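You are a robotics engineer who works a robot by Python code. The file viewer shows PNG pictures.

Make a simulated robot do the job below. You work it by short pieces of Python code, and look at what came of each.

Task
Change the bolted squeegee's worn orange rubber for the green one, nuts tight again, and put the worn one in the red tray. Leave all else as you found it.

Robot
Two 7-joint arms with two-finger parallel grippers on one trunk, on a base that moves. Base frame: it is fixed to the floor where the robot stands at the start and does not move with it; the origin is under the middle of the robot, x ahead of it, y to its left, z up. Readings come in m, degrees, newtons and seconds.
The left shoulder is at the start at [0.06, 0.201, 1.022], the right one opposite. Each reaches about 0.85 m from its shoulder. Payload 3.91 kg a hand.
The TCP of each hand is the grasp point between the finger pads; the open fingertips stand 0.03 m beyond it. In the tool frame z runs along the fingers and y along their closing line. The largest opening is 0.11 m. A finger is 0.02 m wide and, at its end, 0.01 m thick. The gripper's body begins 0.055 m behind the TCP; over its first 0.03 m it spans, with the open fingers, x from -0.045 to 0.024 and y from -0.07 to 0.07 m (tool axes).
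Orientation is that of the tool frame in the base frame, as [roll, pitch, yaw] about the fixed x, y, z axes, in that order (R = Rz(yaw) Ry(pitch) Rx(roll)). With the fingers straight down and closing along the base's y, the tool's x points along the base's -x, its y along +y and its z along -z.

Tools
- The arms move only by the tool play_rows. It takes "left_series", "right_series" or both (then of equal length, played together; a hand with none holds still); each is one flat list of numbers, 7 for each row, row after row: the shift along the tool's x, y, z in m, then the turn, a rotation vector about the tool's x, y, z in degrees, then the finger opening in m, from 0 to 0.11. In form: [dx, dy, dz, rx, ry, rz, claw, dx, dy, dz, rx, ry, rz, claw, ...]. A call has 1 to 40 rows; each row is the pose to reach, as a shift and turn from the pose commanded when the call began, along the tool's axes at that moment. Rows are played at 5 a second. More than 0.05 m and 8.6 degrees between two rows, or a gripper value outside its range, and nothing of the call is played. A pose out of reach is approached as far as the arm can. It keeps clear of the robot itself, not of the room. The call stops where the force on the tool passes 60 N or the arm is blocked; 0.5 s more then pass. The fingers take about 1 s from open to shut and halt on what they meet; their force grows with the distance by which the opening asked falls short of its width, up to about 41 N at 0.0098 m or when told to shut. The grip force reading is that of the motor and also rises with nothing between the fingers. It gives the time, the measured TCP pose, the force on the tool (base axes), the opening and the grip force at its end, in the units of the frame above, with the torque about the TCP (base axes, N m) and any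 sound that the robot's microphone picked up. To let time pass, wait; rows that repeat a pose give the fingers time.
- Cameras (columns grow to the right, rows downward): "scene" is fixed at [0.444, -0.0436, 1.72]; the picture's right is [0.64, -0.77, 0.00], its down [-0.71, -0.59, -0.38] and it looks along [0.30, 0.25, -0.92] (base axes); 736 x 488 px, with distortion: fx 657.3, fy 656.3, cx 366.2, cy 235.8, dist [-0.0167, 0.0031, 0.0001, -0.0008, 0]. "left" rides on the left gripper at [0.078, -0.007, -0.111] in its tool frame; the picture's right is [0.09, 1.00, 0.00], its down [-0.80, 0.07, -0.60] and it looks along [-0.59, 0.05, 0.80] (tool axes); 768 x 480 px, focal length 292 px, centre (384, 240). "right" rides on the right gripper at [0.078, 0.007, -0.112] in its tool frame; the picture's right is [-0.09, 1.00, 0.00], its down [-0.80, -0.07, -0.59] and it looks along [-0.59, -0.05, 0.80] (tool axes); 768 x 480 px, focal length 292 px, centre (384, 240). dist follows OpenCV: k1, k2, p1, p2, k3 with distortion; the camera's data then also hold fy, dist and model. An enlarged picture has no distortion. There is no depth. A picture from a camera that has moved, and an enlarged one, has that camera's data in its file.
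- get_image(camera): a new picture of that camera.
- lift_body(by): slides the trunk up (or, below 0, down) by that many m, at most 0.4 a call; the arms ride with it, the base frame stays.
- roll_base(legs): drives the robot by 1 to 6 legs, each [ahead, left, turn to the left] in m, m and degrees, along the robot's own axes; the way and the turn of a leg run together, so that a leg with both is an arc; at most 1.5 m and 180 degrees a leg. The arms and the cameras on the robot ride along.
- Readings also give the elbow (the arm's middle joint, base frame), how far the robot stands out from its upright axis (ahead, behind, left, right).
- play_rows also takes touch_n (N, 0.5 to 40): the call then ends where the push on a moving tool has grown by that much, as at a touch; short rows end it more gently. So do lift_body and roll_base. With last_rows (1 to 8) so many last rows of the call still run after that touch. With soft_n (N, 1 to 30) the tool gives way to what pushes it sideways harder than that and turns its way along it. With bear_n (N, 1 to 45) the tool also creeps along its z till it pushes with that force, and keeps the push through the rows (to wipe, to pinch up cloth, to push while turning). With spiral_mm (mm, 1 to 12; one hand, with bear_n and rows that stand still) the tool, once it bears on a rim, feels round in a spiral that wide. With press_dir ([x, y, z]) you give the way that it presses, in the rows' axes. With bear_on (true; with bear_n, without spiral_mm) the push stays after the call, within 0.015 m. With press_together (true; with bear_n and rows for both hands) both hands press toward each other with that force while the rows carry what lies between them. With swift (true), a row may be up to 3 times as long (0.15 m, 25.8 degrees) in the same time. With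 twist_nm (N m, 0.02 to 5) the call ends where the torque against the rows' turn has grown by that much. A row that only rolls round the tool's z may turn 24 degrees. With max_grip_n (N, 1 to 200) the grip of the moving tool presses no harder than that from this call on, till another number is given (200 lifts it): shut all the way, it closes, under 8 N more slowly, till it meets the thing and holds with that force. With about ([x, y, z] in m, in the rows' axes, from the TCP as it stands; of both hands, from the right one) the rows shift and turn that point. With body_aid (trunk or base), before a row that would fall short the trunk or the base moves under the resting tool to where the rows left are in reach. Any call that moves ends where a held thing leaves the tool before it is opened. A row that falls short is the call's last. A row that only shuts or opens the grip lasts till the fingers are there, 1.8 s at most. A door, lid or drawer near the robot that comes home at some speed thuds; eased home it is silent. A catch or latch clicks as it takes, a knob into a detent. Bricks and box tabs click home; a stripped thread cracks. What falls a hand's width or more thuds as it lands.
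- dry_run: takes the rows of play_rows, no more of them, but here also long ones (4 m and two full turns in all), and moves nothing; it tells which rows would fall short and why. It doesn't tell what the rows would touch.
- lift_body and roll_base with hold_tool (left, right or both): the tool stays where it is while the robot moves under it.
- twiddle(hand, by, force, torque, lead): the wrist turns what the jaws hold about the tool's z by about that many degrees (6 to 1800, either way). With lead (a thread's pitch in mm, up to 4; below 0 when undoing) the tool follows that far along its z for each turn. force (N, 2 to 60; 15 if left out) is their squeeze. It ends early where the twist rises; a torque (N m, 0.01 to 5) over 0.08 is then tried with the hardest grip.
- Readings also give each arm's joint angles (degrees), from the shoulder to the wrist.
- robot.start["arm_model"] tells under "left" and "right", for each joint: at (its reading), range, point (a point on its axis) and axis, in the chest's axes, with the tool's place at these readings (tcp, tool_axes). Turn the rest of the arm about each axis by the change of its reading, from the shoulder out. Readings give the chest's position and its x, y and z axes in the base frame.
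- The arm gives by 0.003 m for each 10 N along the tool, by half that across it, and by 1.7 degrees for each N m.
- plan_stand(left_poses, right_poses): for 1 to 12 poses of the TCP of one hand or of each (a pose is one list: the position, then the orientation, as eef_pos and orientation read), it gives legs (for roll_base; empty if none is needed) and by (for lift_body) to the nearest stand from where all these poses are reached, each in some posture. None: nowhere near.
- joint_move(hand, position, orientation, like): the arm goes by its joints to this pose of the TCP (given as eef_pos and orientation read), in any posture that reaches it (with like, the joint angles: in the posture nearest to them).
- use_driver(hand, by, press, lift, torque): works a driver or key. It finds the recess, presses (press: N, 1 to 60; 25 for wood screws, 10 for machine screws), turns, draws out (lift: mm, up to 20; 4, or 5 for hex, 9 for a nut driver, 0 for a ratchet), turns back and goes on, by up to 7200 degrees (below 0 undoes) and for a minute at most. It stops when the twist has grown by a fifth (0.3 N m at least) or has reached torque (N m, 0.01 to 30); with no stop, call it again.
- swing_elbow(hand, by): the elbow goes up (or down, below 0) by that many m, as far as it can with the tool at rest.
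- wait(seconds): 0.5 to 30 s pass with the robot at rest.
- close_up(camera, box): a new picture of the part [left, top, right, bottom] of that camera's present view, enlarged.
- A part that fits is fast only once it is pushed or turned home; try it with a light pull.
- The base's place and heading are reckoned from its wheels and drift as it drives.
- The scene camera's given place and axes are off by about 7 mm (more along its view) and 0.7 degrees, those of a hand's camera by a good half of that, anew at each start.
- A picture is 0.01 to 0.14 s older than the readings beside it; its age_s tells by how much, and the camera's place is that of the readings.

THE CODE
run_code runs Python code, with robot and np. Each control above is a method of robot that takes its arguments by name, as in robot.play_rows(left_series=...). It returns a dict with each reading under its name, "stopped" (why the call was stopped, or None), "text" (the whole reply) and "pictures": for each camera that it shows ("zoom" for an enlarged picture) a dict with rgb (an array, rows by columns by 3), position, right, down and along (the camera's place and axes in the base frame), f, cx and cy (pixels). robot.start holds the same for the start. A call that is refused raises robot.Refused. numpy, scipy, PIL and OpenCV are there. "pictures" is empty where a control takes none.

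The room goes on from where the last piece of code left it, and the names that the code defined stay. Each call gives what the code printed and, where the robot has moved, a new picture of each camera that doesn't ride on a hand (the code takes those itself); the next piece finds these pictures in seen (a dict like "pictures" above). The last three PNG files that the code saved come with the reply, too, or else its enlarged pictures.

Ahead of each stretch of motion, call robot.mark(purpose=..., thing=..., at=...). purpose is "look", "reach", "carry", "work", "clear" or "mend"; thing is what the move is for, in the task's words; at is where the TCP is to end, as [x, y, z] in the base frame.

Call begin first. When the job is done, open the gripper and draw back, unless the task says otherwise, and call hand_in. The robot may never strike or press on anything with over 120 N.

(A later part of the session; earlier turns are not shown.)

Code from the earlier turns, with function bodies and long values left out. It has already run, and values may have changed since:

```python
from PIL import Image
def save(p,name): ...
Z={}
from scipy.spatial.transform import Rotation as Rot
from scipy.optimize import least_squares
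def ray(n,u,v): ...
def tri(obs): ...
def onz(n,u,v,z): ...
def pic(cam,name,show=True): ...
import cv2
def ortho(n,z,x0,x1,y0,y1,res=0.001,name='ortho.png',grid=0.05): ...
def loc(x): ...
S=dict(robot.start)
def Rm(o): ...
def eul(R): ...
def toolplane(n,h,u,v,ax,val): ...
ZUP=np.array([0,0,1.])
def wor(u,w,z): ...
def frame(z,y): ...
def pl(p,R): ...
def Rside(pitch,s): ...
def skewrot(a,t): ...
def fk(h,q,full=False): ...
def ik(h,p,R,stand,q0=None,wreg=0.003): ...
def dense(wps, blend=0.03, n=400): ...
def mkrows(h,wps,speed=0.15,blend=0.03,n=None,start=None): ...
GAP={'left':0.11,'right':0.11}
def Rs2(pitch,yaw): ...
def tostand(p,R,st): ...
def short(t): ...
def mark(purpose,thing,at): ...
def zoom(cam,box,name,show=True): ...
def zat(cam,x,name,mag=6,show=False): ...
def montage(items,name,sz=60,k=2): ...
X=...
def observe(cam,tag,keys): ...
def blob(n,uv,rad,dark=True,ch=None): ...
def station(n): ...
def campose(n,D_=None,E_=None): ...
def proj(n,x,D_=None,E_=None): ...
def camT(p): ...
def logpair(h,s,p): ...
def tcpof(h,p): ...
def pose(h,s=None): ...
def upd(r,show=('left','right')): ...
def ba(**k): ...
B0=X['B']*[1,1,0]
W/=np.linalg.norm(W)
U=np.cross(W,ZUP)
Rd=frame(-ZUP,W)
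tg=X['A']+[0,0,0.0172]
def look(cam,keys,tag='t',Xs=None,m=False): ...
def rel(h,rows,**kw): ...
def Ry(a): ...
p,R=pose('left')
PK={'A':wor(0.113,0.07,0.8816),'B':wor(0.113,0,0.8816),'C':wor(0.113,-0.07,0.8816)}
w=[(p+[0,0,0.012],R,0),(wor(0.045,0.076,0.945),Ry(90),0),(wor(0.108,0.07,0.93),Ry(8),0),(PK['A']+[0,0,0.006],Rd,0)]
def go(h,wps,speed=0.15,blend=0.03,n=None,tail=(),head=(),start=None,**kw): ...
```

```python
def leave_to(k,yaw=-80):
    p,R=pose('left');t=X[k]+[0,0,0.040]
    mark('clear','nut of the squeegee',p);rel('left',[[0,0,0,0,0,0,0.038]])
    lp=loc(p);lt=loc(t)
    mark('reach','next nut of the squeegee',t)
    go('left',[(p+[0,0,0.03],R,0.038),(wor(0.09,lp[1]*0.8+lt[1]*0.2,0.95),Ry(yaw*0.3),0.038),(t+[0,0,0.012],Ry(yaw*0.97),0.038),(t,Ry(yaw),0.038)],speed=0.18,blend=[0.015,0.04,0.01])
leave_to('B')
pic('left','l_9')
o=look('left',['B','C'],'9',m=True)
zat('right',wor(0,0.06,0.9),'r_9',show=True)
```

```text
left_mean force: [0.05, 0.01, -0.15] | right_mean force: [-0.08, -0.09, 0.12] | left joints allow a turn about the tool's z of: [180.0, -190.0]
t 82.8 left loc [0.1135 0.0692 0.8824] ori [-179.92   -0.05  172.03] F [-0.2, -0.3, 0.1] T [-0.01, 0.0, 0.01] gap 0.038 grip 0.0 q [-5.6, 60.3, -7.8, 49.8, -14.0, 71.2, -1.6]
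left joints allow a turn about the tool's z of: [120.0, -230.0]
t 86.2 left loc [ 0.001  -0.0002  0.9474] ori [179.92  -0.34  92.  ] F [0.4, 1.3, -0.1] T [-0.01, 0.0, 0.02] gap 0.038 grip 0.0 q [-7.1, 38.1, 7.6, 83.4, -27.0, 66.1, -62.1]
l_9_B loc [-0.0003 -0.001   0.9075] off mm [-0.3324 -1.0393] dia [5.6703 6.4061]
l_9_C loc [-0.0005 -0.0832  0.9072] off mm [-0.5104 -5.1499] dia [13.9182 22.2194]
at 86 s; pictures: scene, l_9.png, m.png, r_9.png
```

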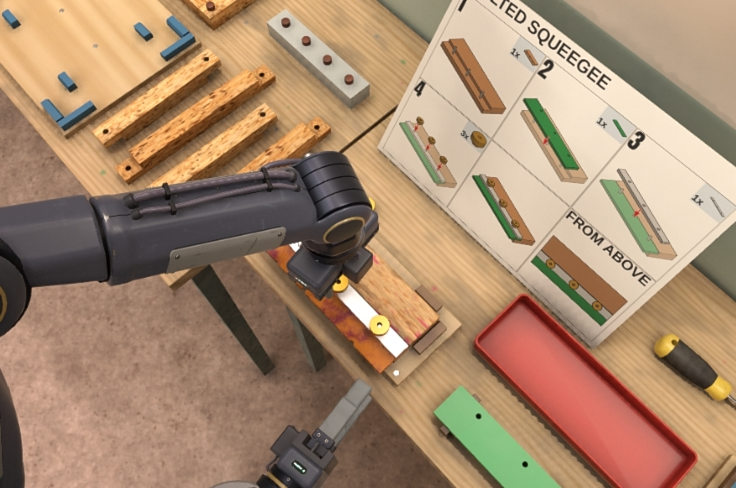

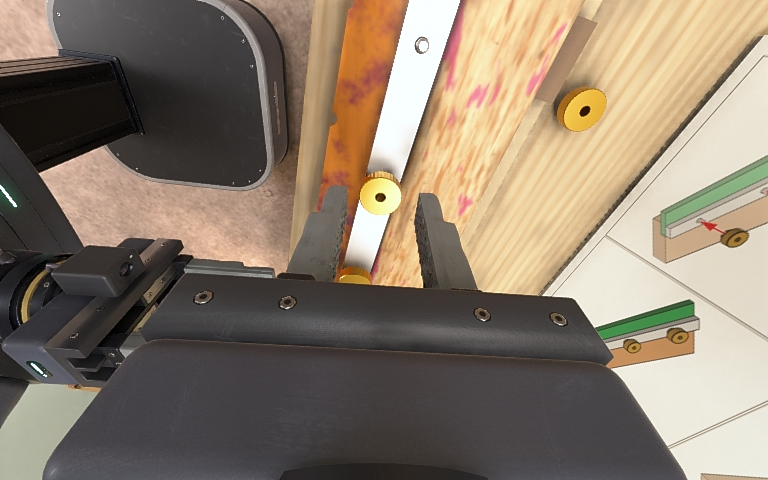

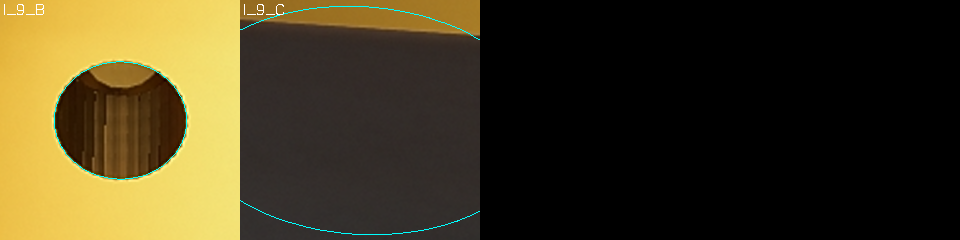

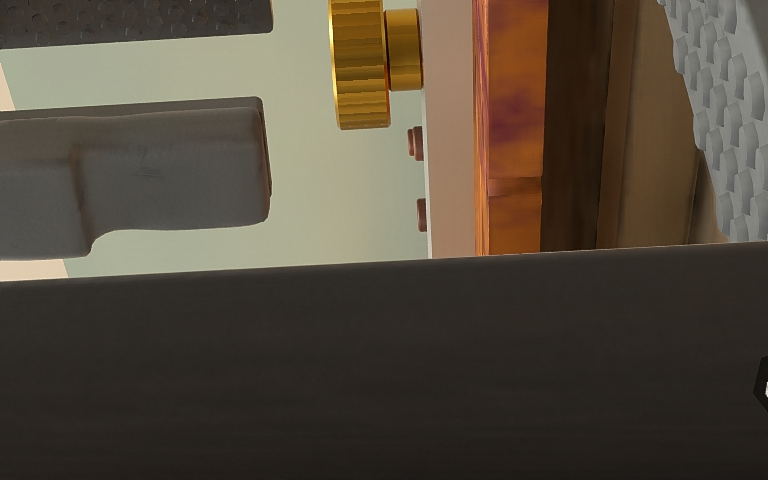

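```python
zat('left',wor(0,0.078,0.895),'l_9stud',show=True)
tg=o['B']+[0,0,0.0168]
mark('reach','middle nut of the squeegee',tg)
go('left',[(tg,Ry(-80),0.034)],speed=0.06,tail=[0.0],max_grip_n=200)
zoom('left',[318,165,446,245],'l_10');zoom('right',[350,215,478,295],'r_10')
look('scene',['C'],'10');
```

```text
left joints allow a turn about the tool's z of: [120.0, -220.0]
t 87.6 left loc [-0.0007 -0.0012  0.9229] ori [179.73   0.19  91.95] F [0.6, -0.7, 0.6] T [0.04, -0.02, -0.01] gap 0.0245 grip 41.2 q [-6.1, 39.6, 7.2, 85.6, -27.5, 62.0, -61.6]
s_10_C loc [-0.0005 -0.0787  0.9072] off mm [-0.5291 -0.6236] dia [6.4993 6.7716]
at 88 s; pictures: scene, l_9stud.png, l_10.png, r_10.png
```

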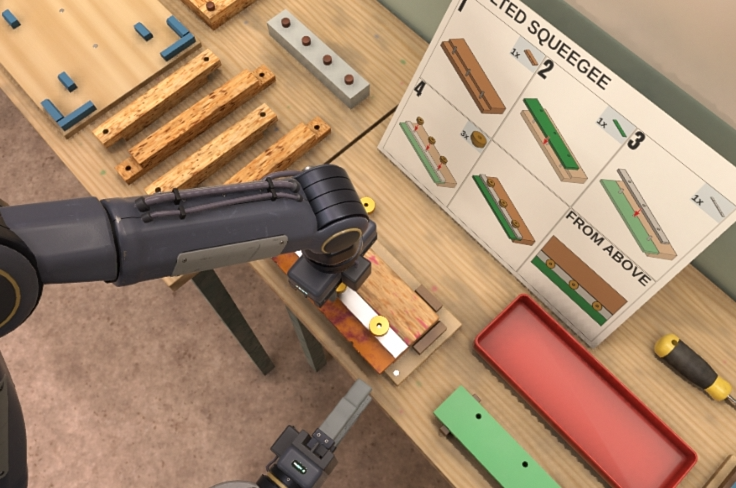

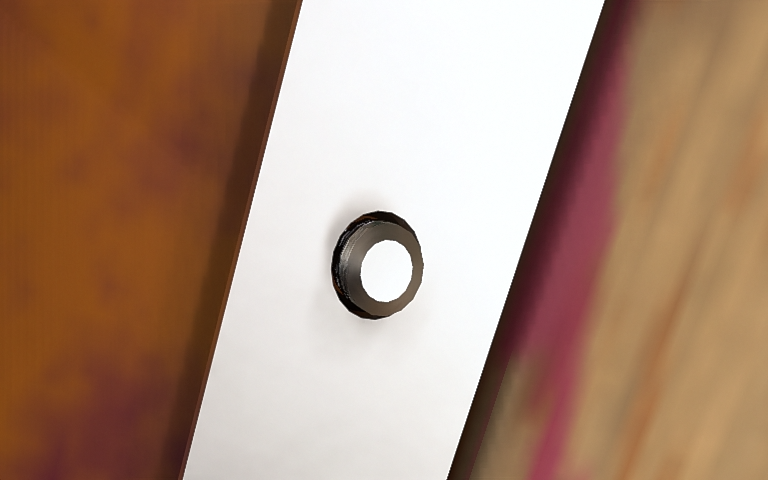

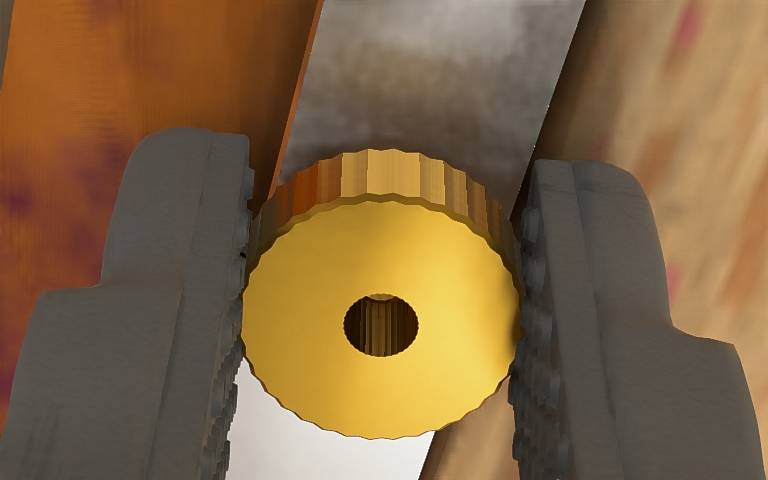

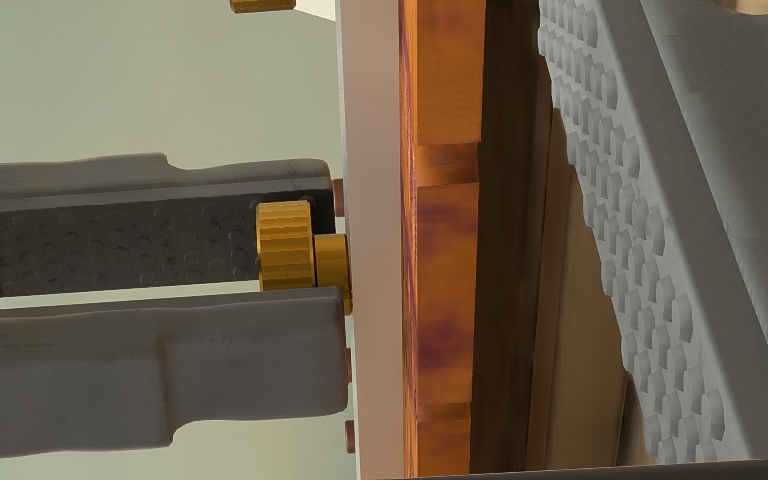

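```python
mark('work','middle nut of the squeegee',tg+[0,0,0.008])
r=upd(robot.twiddle(hand='left',by=-1800,force=20,lead=-1.0),('left',))
pic('left','l_11');zoom('left',[318,165,446,245],'l_11z');zoom('right',[350,215,478,295],'r_11')
look('scene',['C'],'11');
```

```text
STOPPED: it has come off its thread and is still held
fingers rolled: -1460.0 | strokes: 9 | stopped: it has come off its thread and is still held
t 141.5 left loc [-0.0031 -0.0027  0.9322] ori [179.86  -0.63 -66.74] F [-0.1, -0.6, -0.6] T [0.02, 0.02, -0.01] gap 0.0242 grip 17.7 q [-34.3, 43.9, -36.5, 84.8, 5.7, 59.4, 116.1]
s_11_C loc [-0.0001 -0.0787  0.9072] off mm [-0.1518 -0.6408] dia [6.309  6.7363]
at 141 s; pictures: scene, l_11.png, l_11z.png, r_11.png
```

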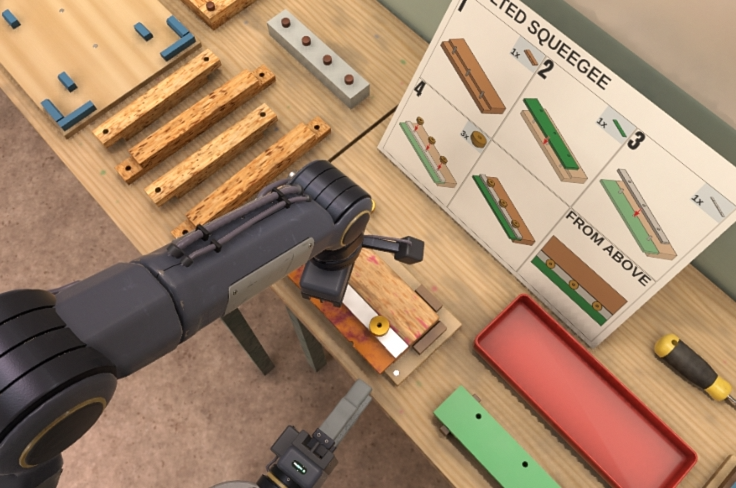

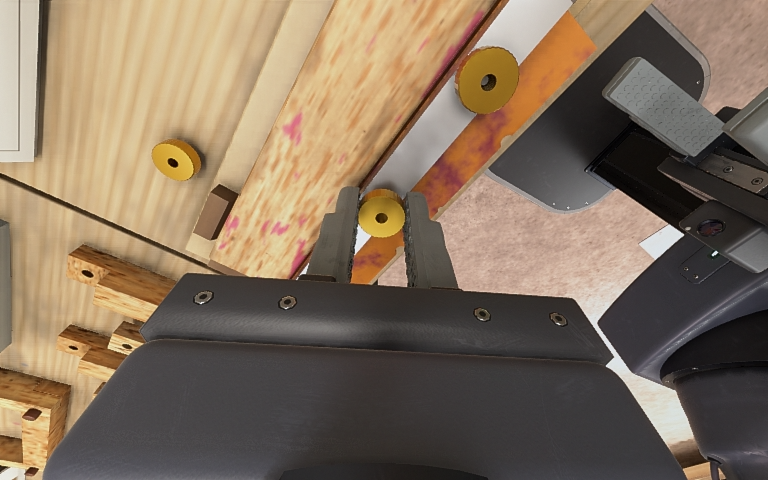

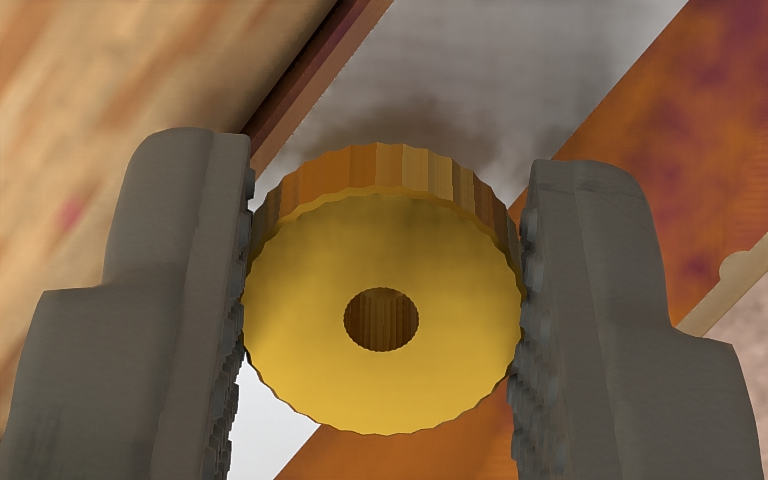

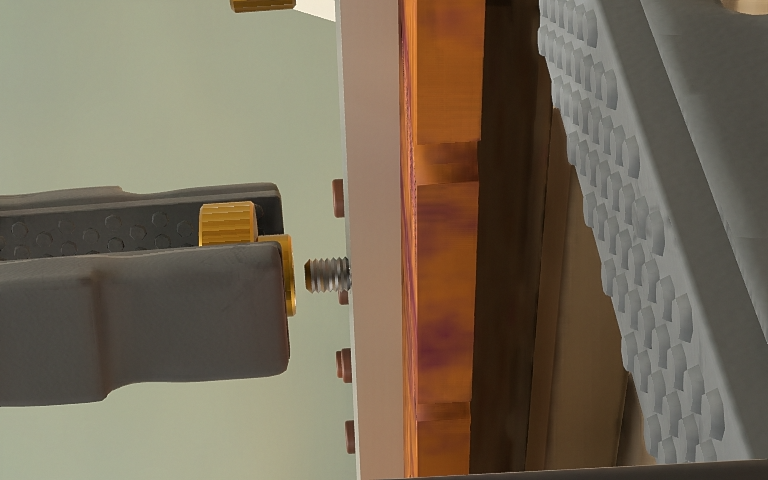

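```python
im=np.asarray(Z['r_11']['rgb']).astype('uint8');Image.fromarray(cv2.resize(im[245:305,280:370],None,fx=8,fy=8,interpolation=cv2.INTER_CUBIC)).save('thread.png')
print('mm/px',(X['B']-campose('r_11')[0])@Z['r_11']['along']/Z['r_11']['f']*1000)
def yawof(R): x=R[:,0];return np.degrees(np.arctan2(-(x@W),-(x@U)))
def park(k):
    p,R=pose('left');y=yawof(R);lp=loc(p);lt=loc(PK[k]);GAP['left']=0.0;print('yaw',y)
    if y<-150: y+=360
    w=[(p+[0,0,0.012],R,0),(wor(0.05,lp[1]*.6+lt[1]*.4,0.945),Ry(y*0.5),0),(wor(0.108,lt[1],0.93),Ry(y*0.05),0),(PK[k]+[0,0,0.005],Rd,0)]
    mark('carry','nut of the squeegee',PK[k])
    go('left',w,speed=0.2,blend=[0.008,0.05,0.03],max_grip_n=20)
    return rel('left',[[0,0,d,0,0,0,0] for d in (0.002,0.004,0.0055,0.007,0.008,0.009)],touch_n=2.5)
r=park('B');pic('left','l_12')
```

```text
mm/px 0.17171169592787705
yaw 121.21146830284997
left joints allow a turn about the tool's z of: [190.0, -190.0]
t 145.9 left loc [ 0.1148 -0.0002  0.8877] ori [179.54   0.05 171.99] F [-0.8, -0.1, -0.4] T [-0.01, -0.02, 0.0] gap 0.0242 grip 17.3 q [-12.5, 61.5, -8.0, 51.5, -14.1, 70.6, 5.6]
STOPPED: stopped in row 5 (left hand): the force on the tool changed by as much as was asked; the commanded pose now lies on the row's line, as far along as the tool got
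left joints allow a turn about the tool's z of: [190.0, -190.0] | stopped in row 5 (left hand): the force on the tool changed by as much as was asked; the commanded pose now lies on the row's line, as far along as the tool got
t 147.4 left loc [0.1147 0.0018 0.8812] ori [179.55   0.06 172.08] F [0.6, 0.1, -0.3] T [0.0, -0.01, -0.01] gap 0.0242 grip 17.2 q [-12.2, 61.8, -8.0, 51.8, -14.1, 69.9, 5.6]
at 147 s; pictures: scene, thread.png, l_12.png
```

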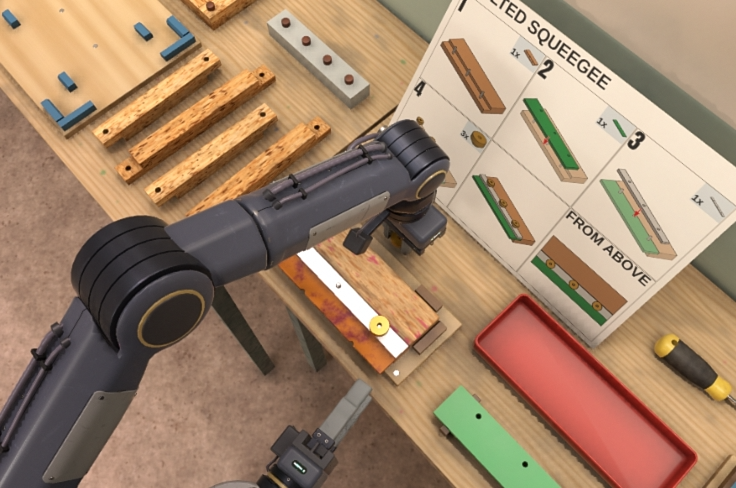

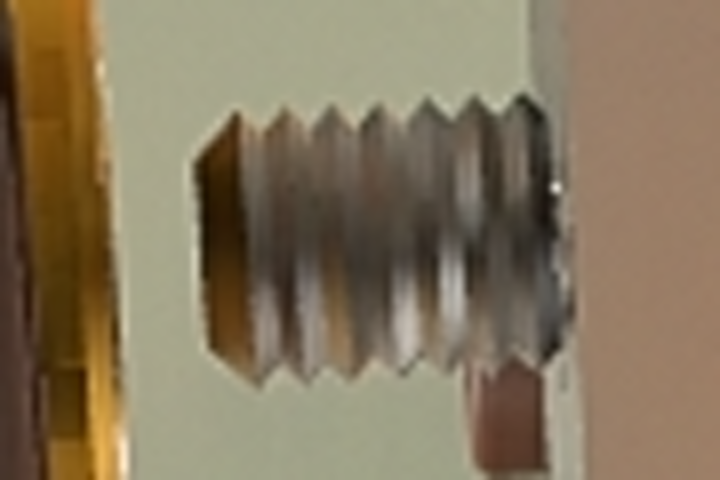

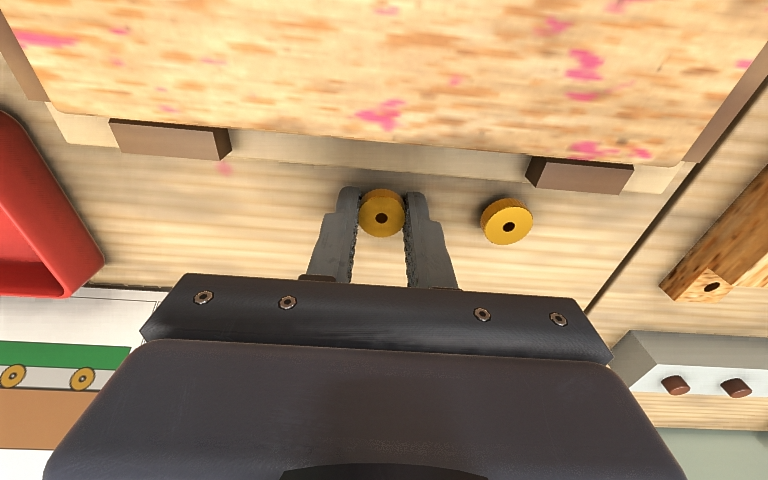

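```python
leave_to('C',-90)
print(S['left_elbow'],S['right_elbow'])
pic('left','l_13')
o=look('left',['C'],'13',m=True)
```

```text
left_mean force: [-0.25, -0.2, -0.09] | right_mean force: [-0.08, 0.05, -0.12] | left joints allow a turn about the tool's z of: [190.0, -190.0]
t 148.2 left loc [0.1151 0.0002 0.8825] ori [179.54   0.18 172.1 ] F [-0.2, 0.2, -0.4] T [0.0, 0.01, 0.05] gap 0.0382 grip 0.0 q [-12.3, 61.8, -8.0, 51.9, -14.1, 69.9, 5.6]
left joints allow a turn about the tool's z of: [120.0, -180.0]
t 151.7 left loc [ 0.0008 -0.0779  0.9482] ori [-179.94    0.35   81.94] F [-1.1, -0.3, -0.2] T [-0.02, 0.03, 0.0] gap 0.0382 grip 0.0 q [-13.6, 42.2, 10.6, 82.1, -27.8, 66.8, -62.5]
[0.3948, 0.2572, 1.2761] [0.2886, 0.0697, 1.2158]
l_13_C loc [-0.0013 -0.0806  0.9072] off mm [-1.2755 -2.5567] dia [5.6043 6.4518]
at 152 s; pictures: scene, l_13.png, m.png
```

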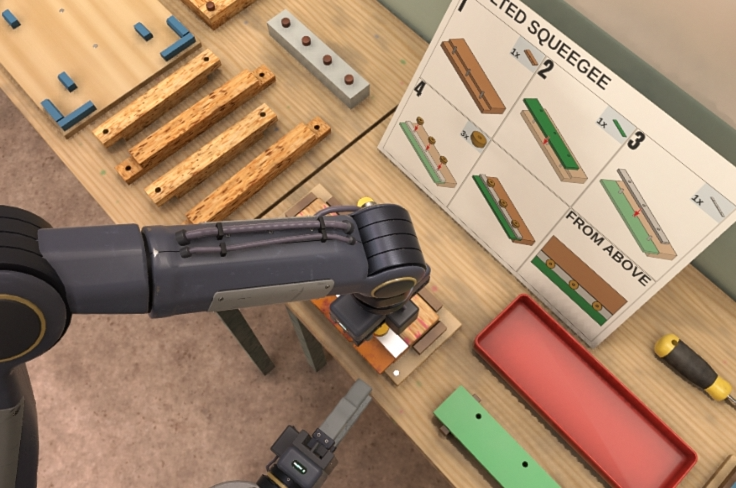

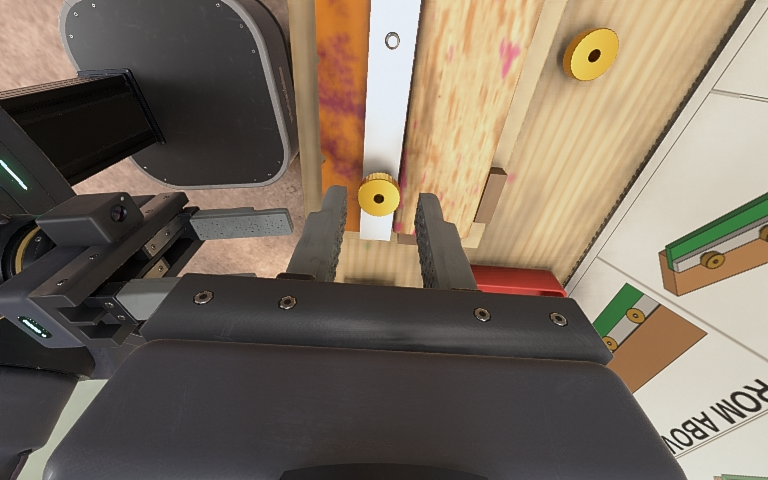

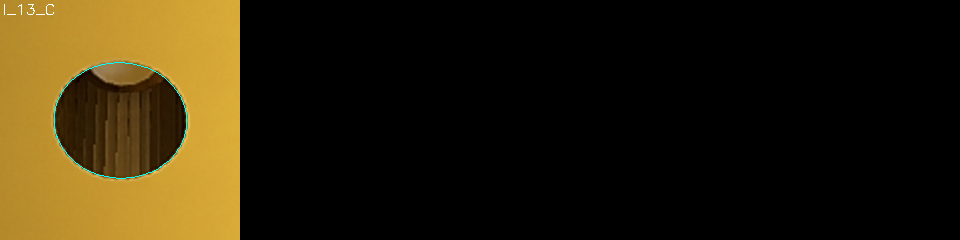

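```python
def fix(obs):
    # translation t such that true camera = reported + t, from (picture,u,v,known point)
    A=np.zeros((3,3));b=np.zeros(3);L=[]
    for n,u,v,x in obs:
        o,d=ray(n,u,v);M=np.eye(3)-np.outer(d,d);A+=M;b+=M@(x-o);L.append((M,x-o))
    t=np.linalg.solve(A,b);print('fix mm (u,w,z)',np.array([t@U,t@W,t[2]])*1000,'res',np.array([np.linalg.norm(M@(e-t)) for M,e in L])*1000);return t
ZS=0.9001
zat('left',wor(0,0,ZS),'l_13s',show=True);cS,e=blob('l_13s',proj('l_13s',wor(-.001,-.002,ZS)),45,dark=False);print(cS,e)
cC,e2=blob('l_13_C',proj('l_13_C',o['C']),75,ch=1);montage([('l_13s',e),('l_13_C',e2)],'m.png')
t=fix([('l_13s',*cS,wor(0,-0.0006,ZS)),('l_13_C',*cC,wor(0,-0.0786,0.9074))])
print(loc(pose('left')[0]+t),loc(S['left_eef_pos']))
```

```text
[369.959  249.2339] ((369.95904541015625, 249.2339324951172), (51.59579849243164, 62.21003723144531), 2.099111795425415)
fix mm (u,w,z) [1.2243 2.1272 0.4102] res [0.0425 0.0425]
[ 0.0021 -0.0757  0.9486] [ 0.0001 -0.077   0.9479]
at 152 s; pictures: l_13s.png, m.png
```

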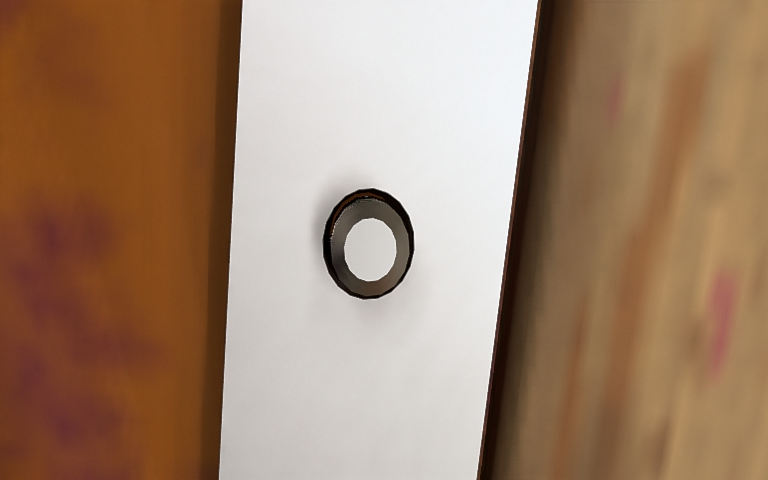

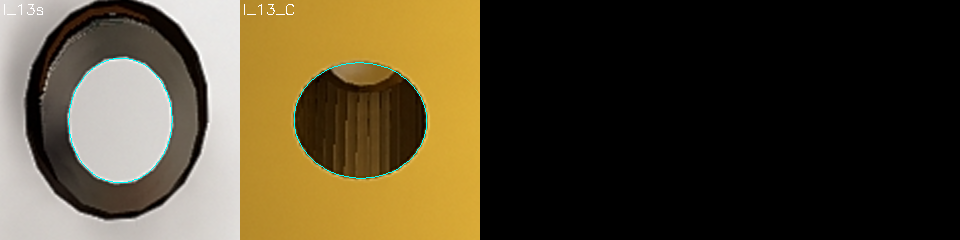

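```python
tg=wor(0,-0.0786,0.9243);p,R=pose('left')
mark('reach','third nut of the squeegee',tg)
go('left',[(tg+[0,0,0.012],Ry(-90),0.037),(tg,Ry(-90),0.034)],speed=0.06,blend=0.005,tail=[0.0],max_grip_n=200,start=(p+t,R,GAP['left']))
zoom('left',[318,165,446,245],'l_14');c,e=blob('l_14',(381,320),60,ch=1);print(c,e)
if abs(c[1]-320)<12 and abs(c[0]-381)<8 and np.linalg.norm(S['left_force'])<6:
    mark('work','third nut of the squeegee',tg+[0,0,0.008])
    r=upd(robot.twiddle(hand='left',by=-1800,force=20,lead=-1.0),('left',))
    pic('left','l_15');zoom('left',[318,165,446,245],'l_15z')
zoom('right',[350,165,478,245],'r_15')
```

```text
left joints allow a turn about the tool's z of: [130.0, -170.0]
t 153.2 left loc [-0.0014 -0.0806  0.9227] ori [179.96   0.01  81.92] F [-1.2, -0.6, 0.1] T [0.05, -0.01, -0.05] gap 0.0237 grip 41.0 q [-13.5, 44.0, 9.8, 84.2, -28.9, 63.0, -61.2]
[394.1064 317.3763] ((394.1064453125, 317.3763427734375), (70.79235076904297, 98.59380340576172), 101.49880981445312)
at 153 s; pictures: scene, l_14.png, r_15.png
```

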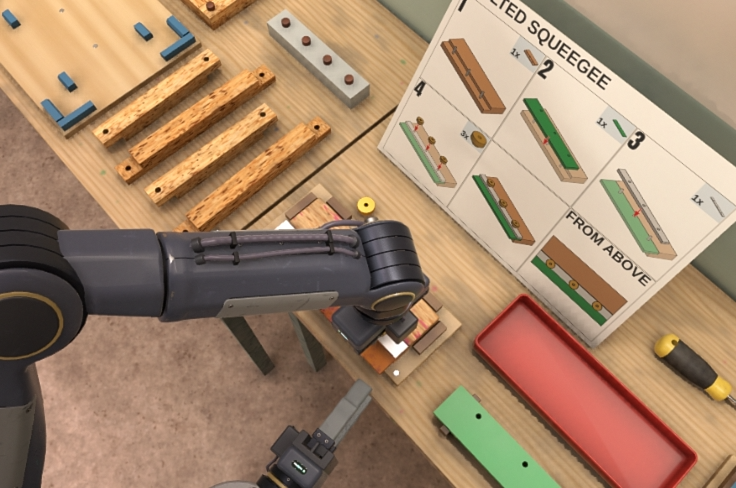

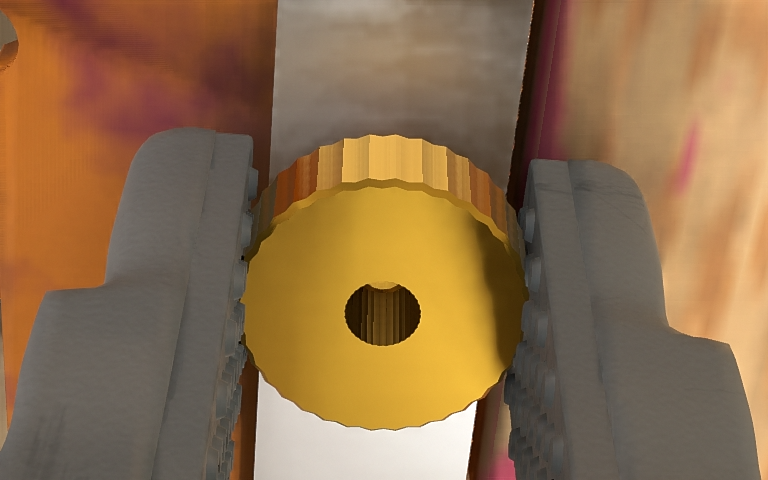

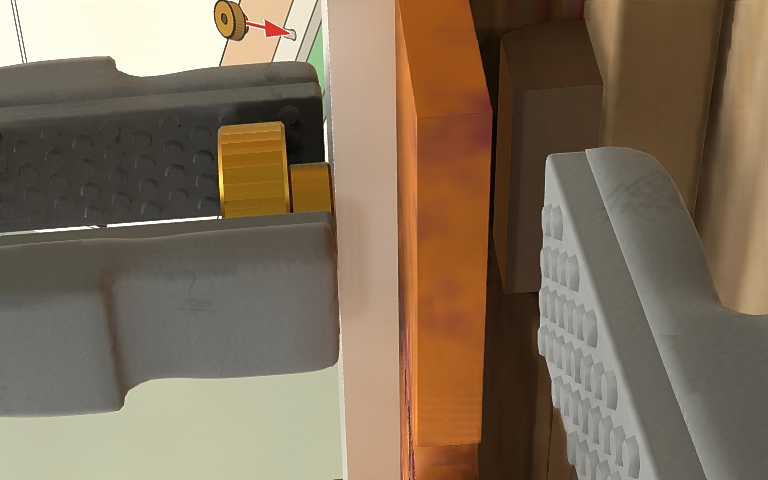

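```python
mark('work','third nut of the squeegee',tg+[0,0,0.008])
r=upd(robot.twiddle(hand='left',by=-1800,force=20,lead=-1.0),('left',))
pic('left','l_15');zoom('left',[318,165,446,245],'l_15z')
zoom('right',[350,165,478,245],'r_16')
```

```text
STOPPED: it has come off its thread and is still held
fingers rolled: -1590.0 | strokes: 10 | stopped: it has come off its thread and is still held
t 217.1 left loc [-0.0013 -0.0773  0.9309] ori [-179.64   -0.37 -126.29] F [-0.1, -0.2, 0.1] T [-0.01, 0.03, 0.03] gap 0.0239 grip 18.7 q [-33.9, 44.6, -22.3, 83.9, -3.8, 59.4, 72.8]
at 217 s; pictures: scene, l_15.png, l_15z.png, r_16.png
```

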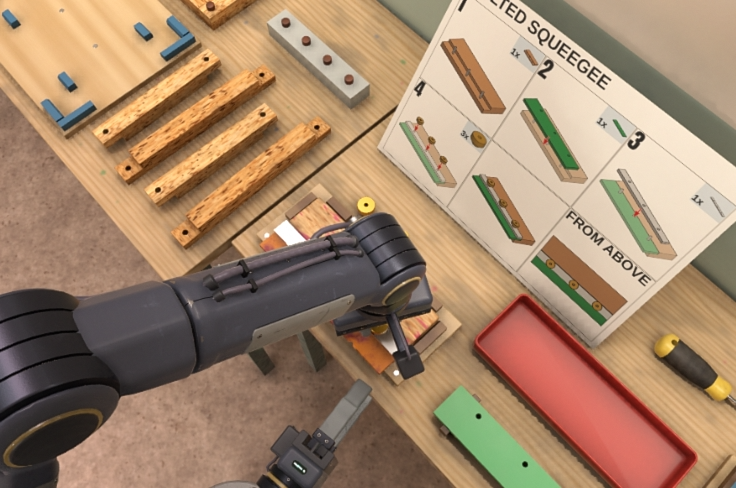

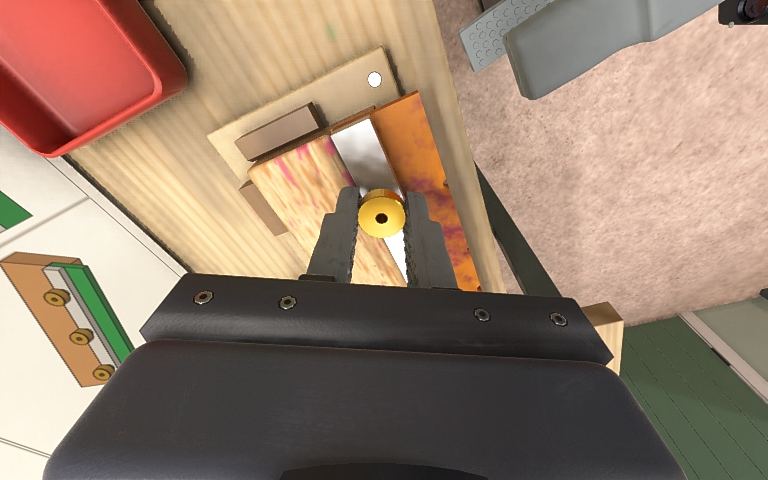

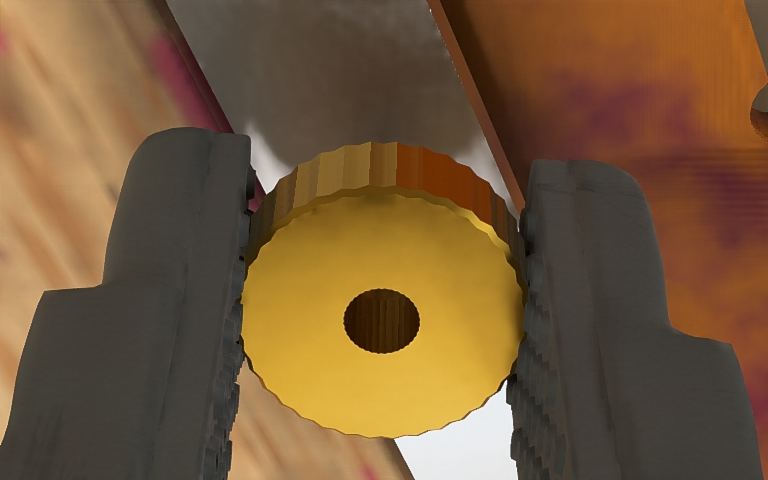

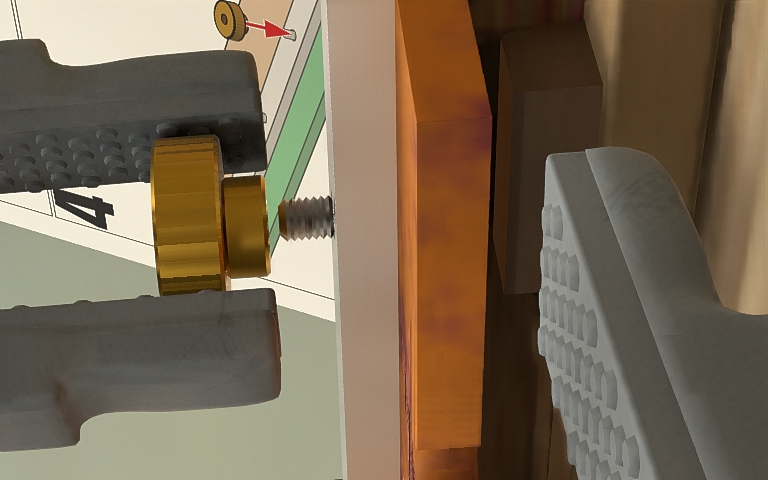

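```python
r=park('C');pic('left','l_17')
if r['stopped'] and abs(pose('left')[0][2]-0.8812)<0.003:
    X['mid']=wor(-0.0003,-0.0005,0.9075)
    leave_to('mid',-90)
    pic('left','l_18');zoom('right',[350,215,478,295],'r_18')
```

```text
yaw 61.659951973730294
left joints allow a turn about the tool's z of: [200.0, -170.0]
t 219.9 left loc [ 0.1128 -0.0715  0.8873] ori [179.89   0.27 172.23] F [0.2, 0.5, -0.7] T [0.01, -0.01, -0.02] gap 0.0239 grip 18.5 q [-18.7, 63.8, -7.6, 51.3, -13.5, 70.5, 12.3]
STOPPED: stopped in row 6 (left hand): the force on the tool changed by as much as was asked; the commanded pose now lies on the row's line, as far along as the tool got
left joints allow a turn about the tool's z of: [200.0, -170.0] | stopped in row 6 (left hand): the force on the tool changed by as much as was asked; the commanded pose now lies on the row's line, as far along as the tool got
t 221.6 left loc [ 0.1118 -0.0715  0.8798] ori [179.86   0.18 172.29] F [-0.3, 0.7, -0.6] T [-0.04, 0.03, 0.01] gap 0.0239 grip 18.7 q [-18.5, 64.3, -7.6, 51.6, -13.5, 69.7, 12.4]
left_mean force: [0.1, -0.3, 0.1] | right_mean force: [-0.18, 0.36, -0.15] | left joints allow a turn about the tool's z of: [200.0, -170.0]
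t 222.2 left loc [ 0.1122 -0.0717  0.88  ] ori [179.91   0.13 172.28] F [0.3, -0.4, 0.0] T [-0.02, -0.01, 0.02] gap 0.0382 grip 0.1 q [-18.5, 64.4, -7.6, 51.4, -13.5, 69.9, 12.4]
left joints allow a turn about the tool's z of: [110.0, -240.0]
t 225.6 left loc [0.0023 0.0004 0.9484] ori [179.88  -0.09  81.79] F [1.0, 0.5, 0.4] T [-0.02, 0.01, -0.04] gap 0.0382 grip 0.0 q [-5.6, 38.4, 9.5, 82.9, -27.9, 66.6, -71.9]
at 226 s; pictures: scene, l_17.png, l_18.png, r_18.png
```

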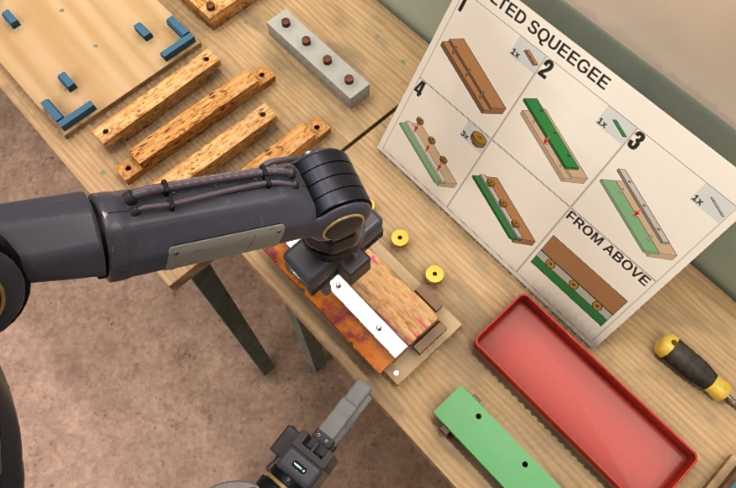

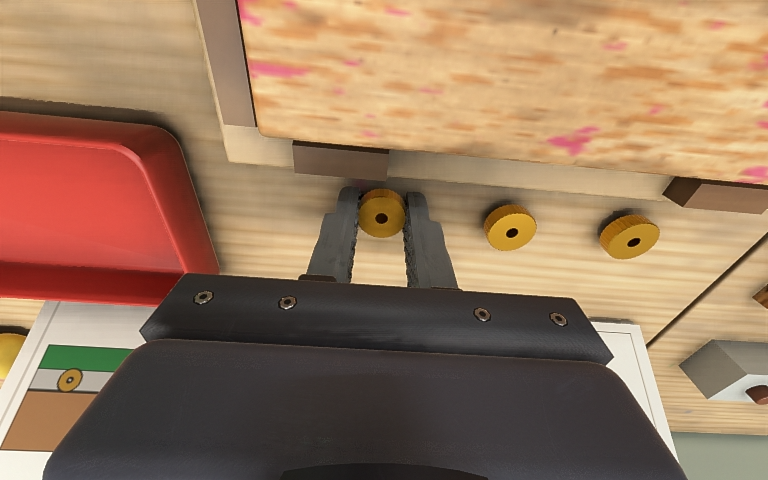

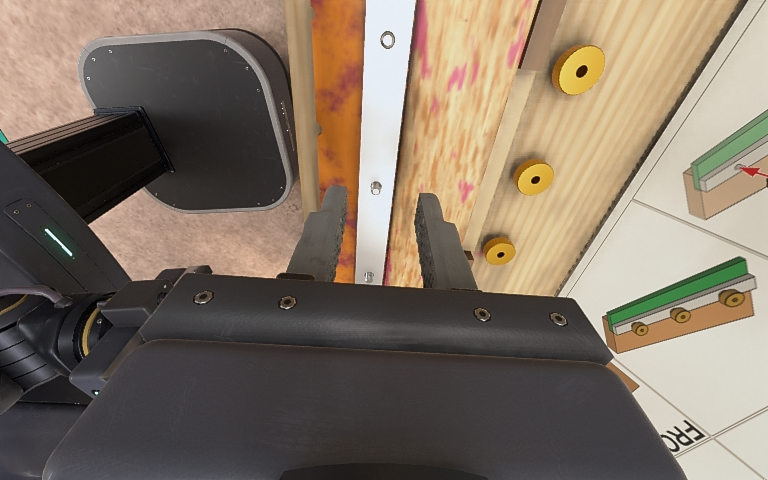

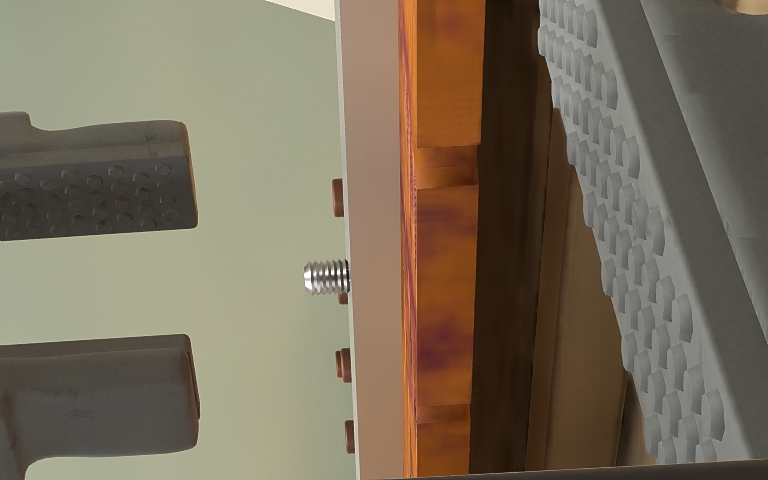

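```python
def crops(items,name,sz=50,k=3):
    T=[]
    for n,c in items:
        im=np.asarray(Z[n]['rgb']).astype('uint8');c=np.round(c);
        t=cv2.warpAffine(im,np.array([[k,0,k*(sz-c[0])],[0,k,k*(sz-c[1])]],float),(2*sz*k,2*sz*k),flags=cv2.INTER_CUBIC)
        for d in range(-sz//10*10,sz,10):
            for e in range(-sz//10*10,sz,10): cv2.circle(t,(k*(sz+d),k*(sz+e)),2 if d==e==0 else 0,(255,0,0),-1)
        cv2.putText(t,'%s %d,%d'%(n,*c),(2,14),0,0.5,(0,255,255));T.append(t)
    while len(T)%3: T.append(0*T[0])
    Image.fromarray(np.vstack([np.hstack(T[i:i+3]) for i in range(0,len(T),3)])).save(name)
ST={k:wor(-0.0002,w-0.0006,ZS) for k,w in zip('ABC',(0.078,0,-0.078))}
def studs(cam,tag,keys='ABC'):
    it=[]
    for k in keys:
        n='%s_%s_s%s'%(cam[0],tag,k);zat(cam,ST[k],n);it.append((n,proj(n,ST[k])))
    return it
crops(studs('left','18')+studs('scene','18','BC'),'m.png')
```

```text
at 226 s; pictures: m.png
```

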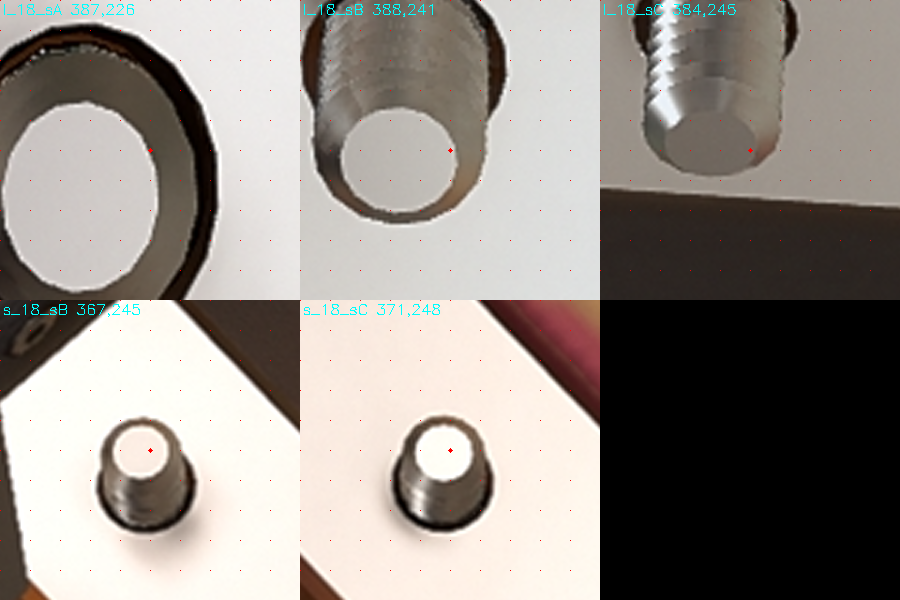

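```python
def line3(h,obs,ws=(0.078,0,-0.078),level=None):
    # collinear points at known spacing -> middle point and direction, in the (reported) world frame
    def f(x):
        d=Rm([0,0,x[3]])@(W*np.cos(np.radians(x[4]))+ZUP*np.sin(np.radians(x[4])))
        r=[proj(n,x[:3]+d*w)-[u,v] for (n,u,v),w in zip(obs,ws)]
        if level is not None: r.append([x[4]/level])
        return np.concatenate(r)
    p,R=tcpof(h,Z[obs[0][0]]);s=least_squares(f,np.r_[p+R[:,2]*0.04,0,0],x_scale=[.001]*3+[.3,.3])
    print('mid loc',loc(s.x[:3]),'yaw %.2f slope %.2f'%tuple(s.x[3:]),'res',np.round(s.fun,1),'in tool',R.T@(s.x[:3]-p));return s.x
L18=line3('left',[('l_18_sA',363.7,241.7),('l_18_sB',371,244.3),('l_18_sC',370.7,242.7)])
p,R=pose('left');print('tool yaw',yawof(R),'x slope',np.degrees(R[2,0]),'y slope',np.degrees(R[2,1]))
print(loc(onz('s_18_sB',363.7,245.5,ZS)),loc(onz('s_18_sC',369,248.7,ZS)))
print('stud B tri',loc(tri([('s_18_sB',363.7,245.5),('r_18',304,278)])[0]),'stud C',loc(tri([('s_18_sC',369,248.7),('r_16',279,220)])[0]))
def onu(n,u,v,uu):
    o,d=ray(n,u,v);return o+d*(uu-(o-B0)@U)/(d@U)
print('fingertips',loc(onu('r_18',198,222,0.0225)),loc(onu('r_18',188,128,0.0225)),loc(onu('r_18',191,340,-0.0155)),'stud',loc(onu('r_18',304,278,-0.0005)),'strip top',loc(onu('r_18',349,276,-0.0005)))
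```

```text
mid loc [-0.0019 -0.0018  0.8989] yaw -0.01 slope 0.13 res [ 0.1  0.  -0.2 -0.   0.1  0. ] in tool [-0.0022 -0.0043  0.0494]
tool yaw -90.26228399286639 x slope 0.08790449289822831 y slope 0.11540998249801081
[-0.0008 -0.0002  0.9001] [-0.0006 -0.0783  0.9001]
stud B tri [-0.0011  0.0004  0.8994] stud C [-0.0008 -0.0777  0.8992]
fingertips [0.0225 0.0116 0.9184] [ 0.0225 -0.0133  0.9178] [-0.0155 -0.0021  0.9186] stud [-0.0005  0.002   0.8994] strip top [-0.0005  0.0023  0.8917]
at 226 s; pictures: none, as the robot has not moved
```

```python
tg=L18[:3]+[0,0,0.0164]
mark('reach','clamp strip of the squeegee',tg)
go('left',[(tg+[0,0,0.014],Ry(-90),0.035),(tg,Ry(-90),0.031)],speed=0.06,blend=0.006,tail=[0.0],max_grip_n=200)
pic('left','l_19');zoom('right',[350,215,478,295],'r_19')
crops(studs('left','19','AB')+studs('scene','19','C'),'m.png',sz=70,k=2)
```

```text
left joints allow a turn about the tool's z of: [120.0, -230.0]
t 227.5 left loc [-0.0029 -0.0016  0.9161] ori [179.7    0.24  82.06] F [4.5, -0.5, 0.9] T [-0.04, -0.07, 0.0] gap 0.0214 grip 40.9 q [-4.9, 40.1, 8.7, 86.4, -28.9, 61.2, -70.3]
at 228 s; pictures: scene, l_19.png, r_19.png, m.png
```

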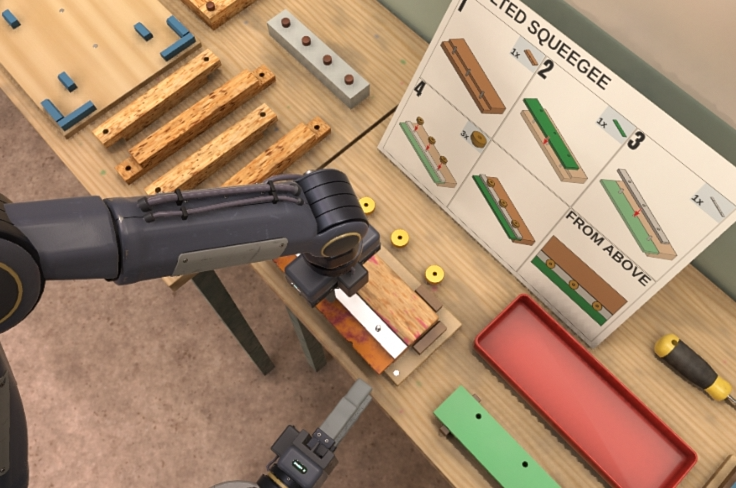

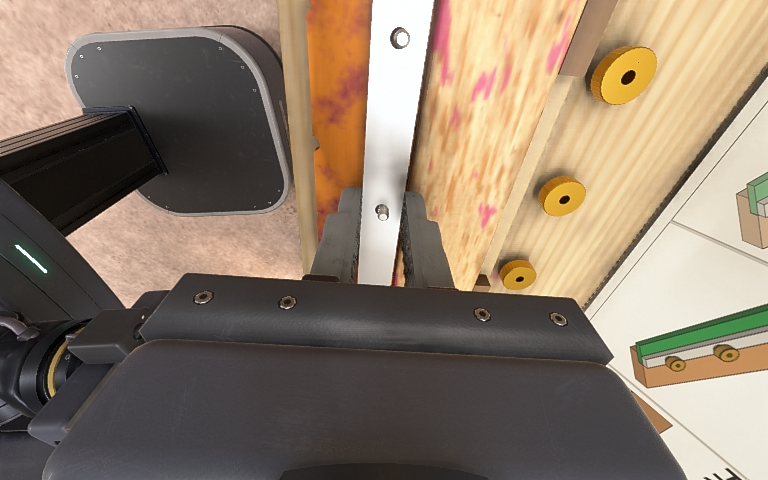

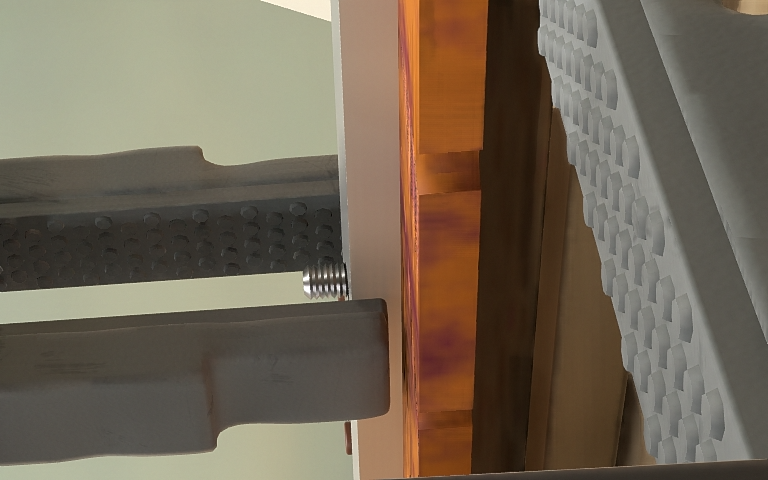

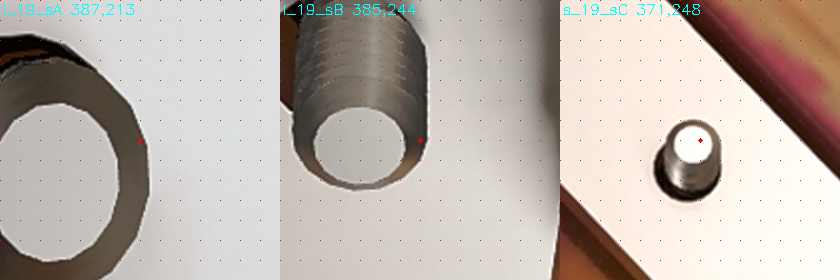

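```python
mark('carry','clamp strip of the squeegee',tg+[0,0,0.024])
r=rel('left',[[0,0.0011,-d,0,0,0,0] for d in (0.0005,0.003,0.007,0.012,0.017,0.021,0.024)],touch_n=9)
pic('left','l_20');zoom('right',[330,110,490,290],'r_20');zat('scene',ST['C'],'s_20',show=True)
```

```text
left joints allow a turn about the tool's z of: [110.0, -230.0]
t 229.3 left loc [-0.002  -0.0027  0.9377] ori [-179.95    0.19   82.07] F [-1.1, -0.6, -1.0] T [-0.02, -0.02, 0.03] gap 0.0214 grip 40.7 q [-5.5, 38.6, 9.3, 84.6, -28.0, 64.8, -71.0]
at 229 s; pictures: scene, l_20.png, r_20.png, s_20.png
```

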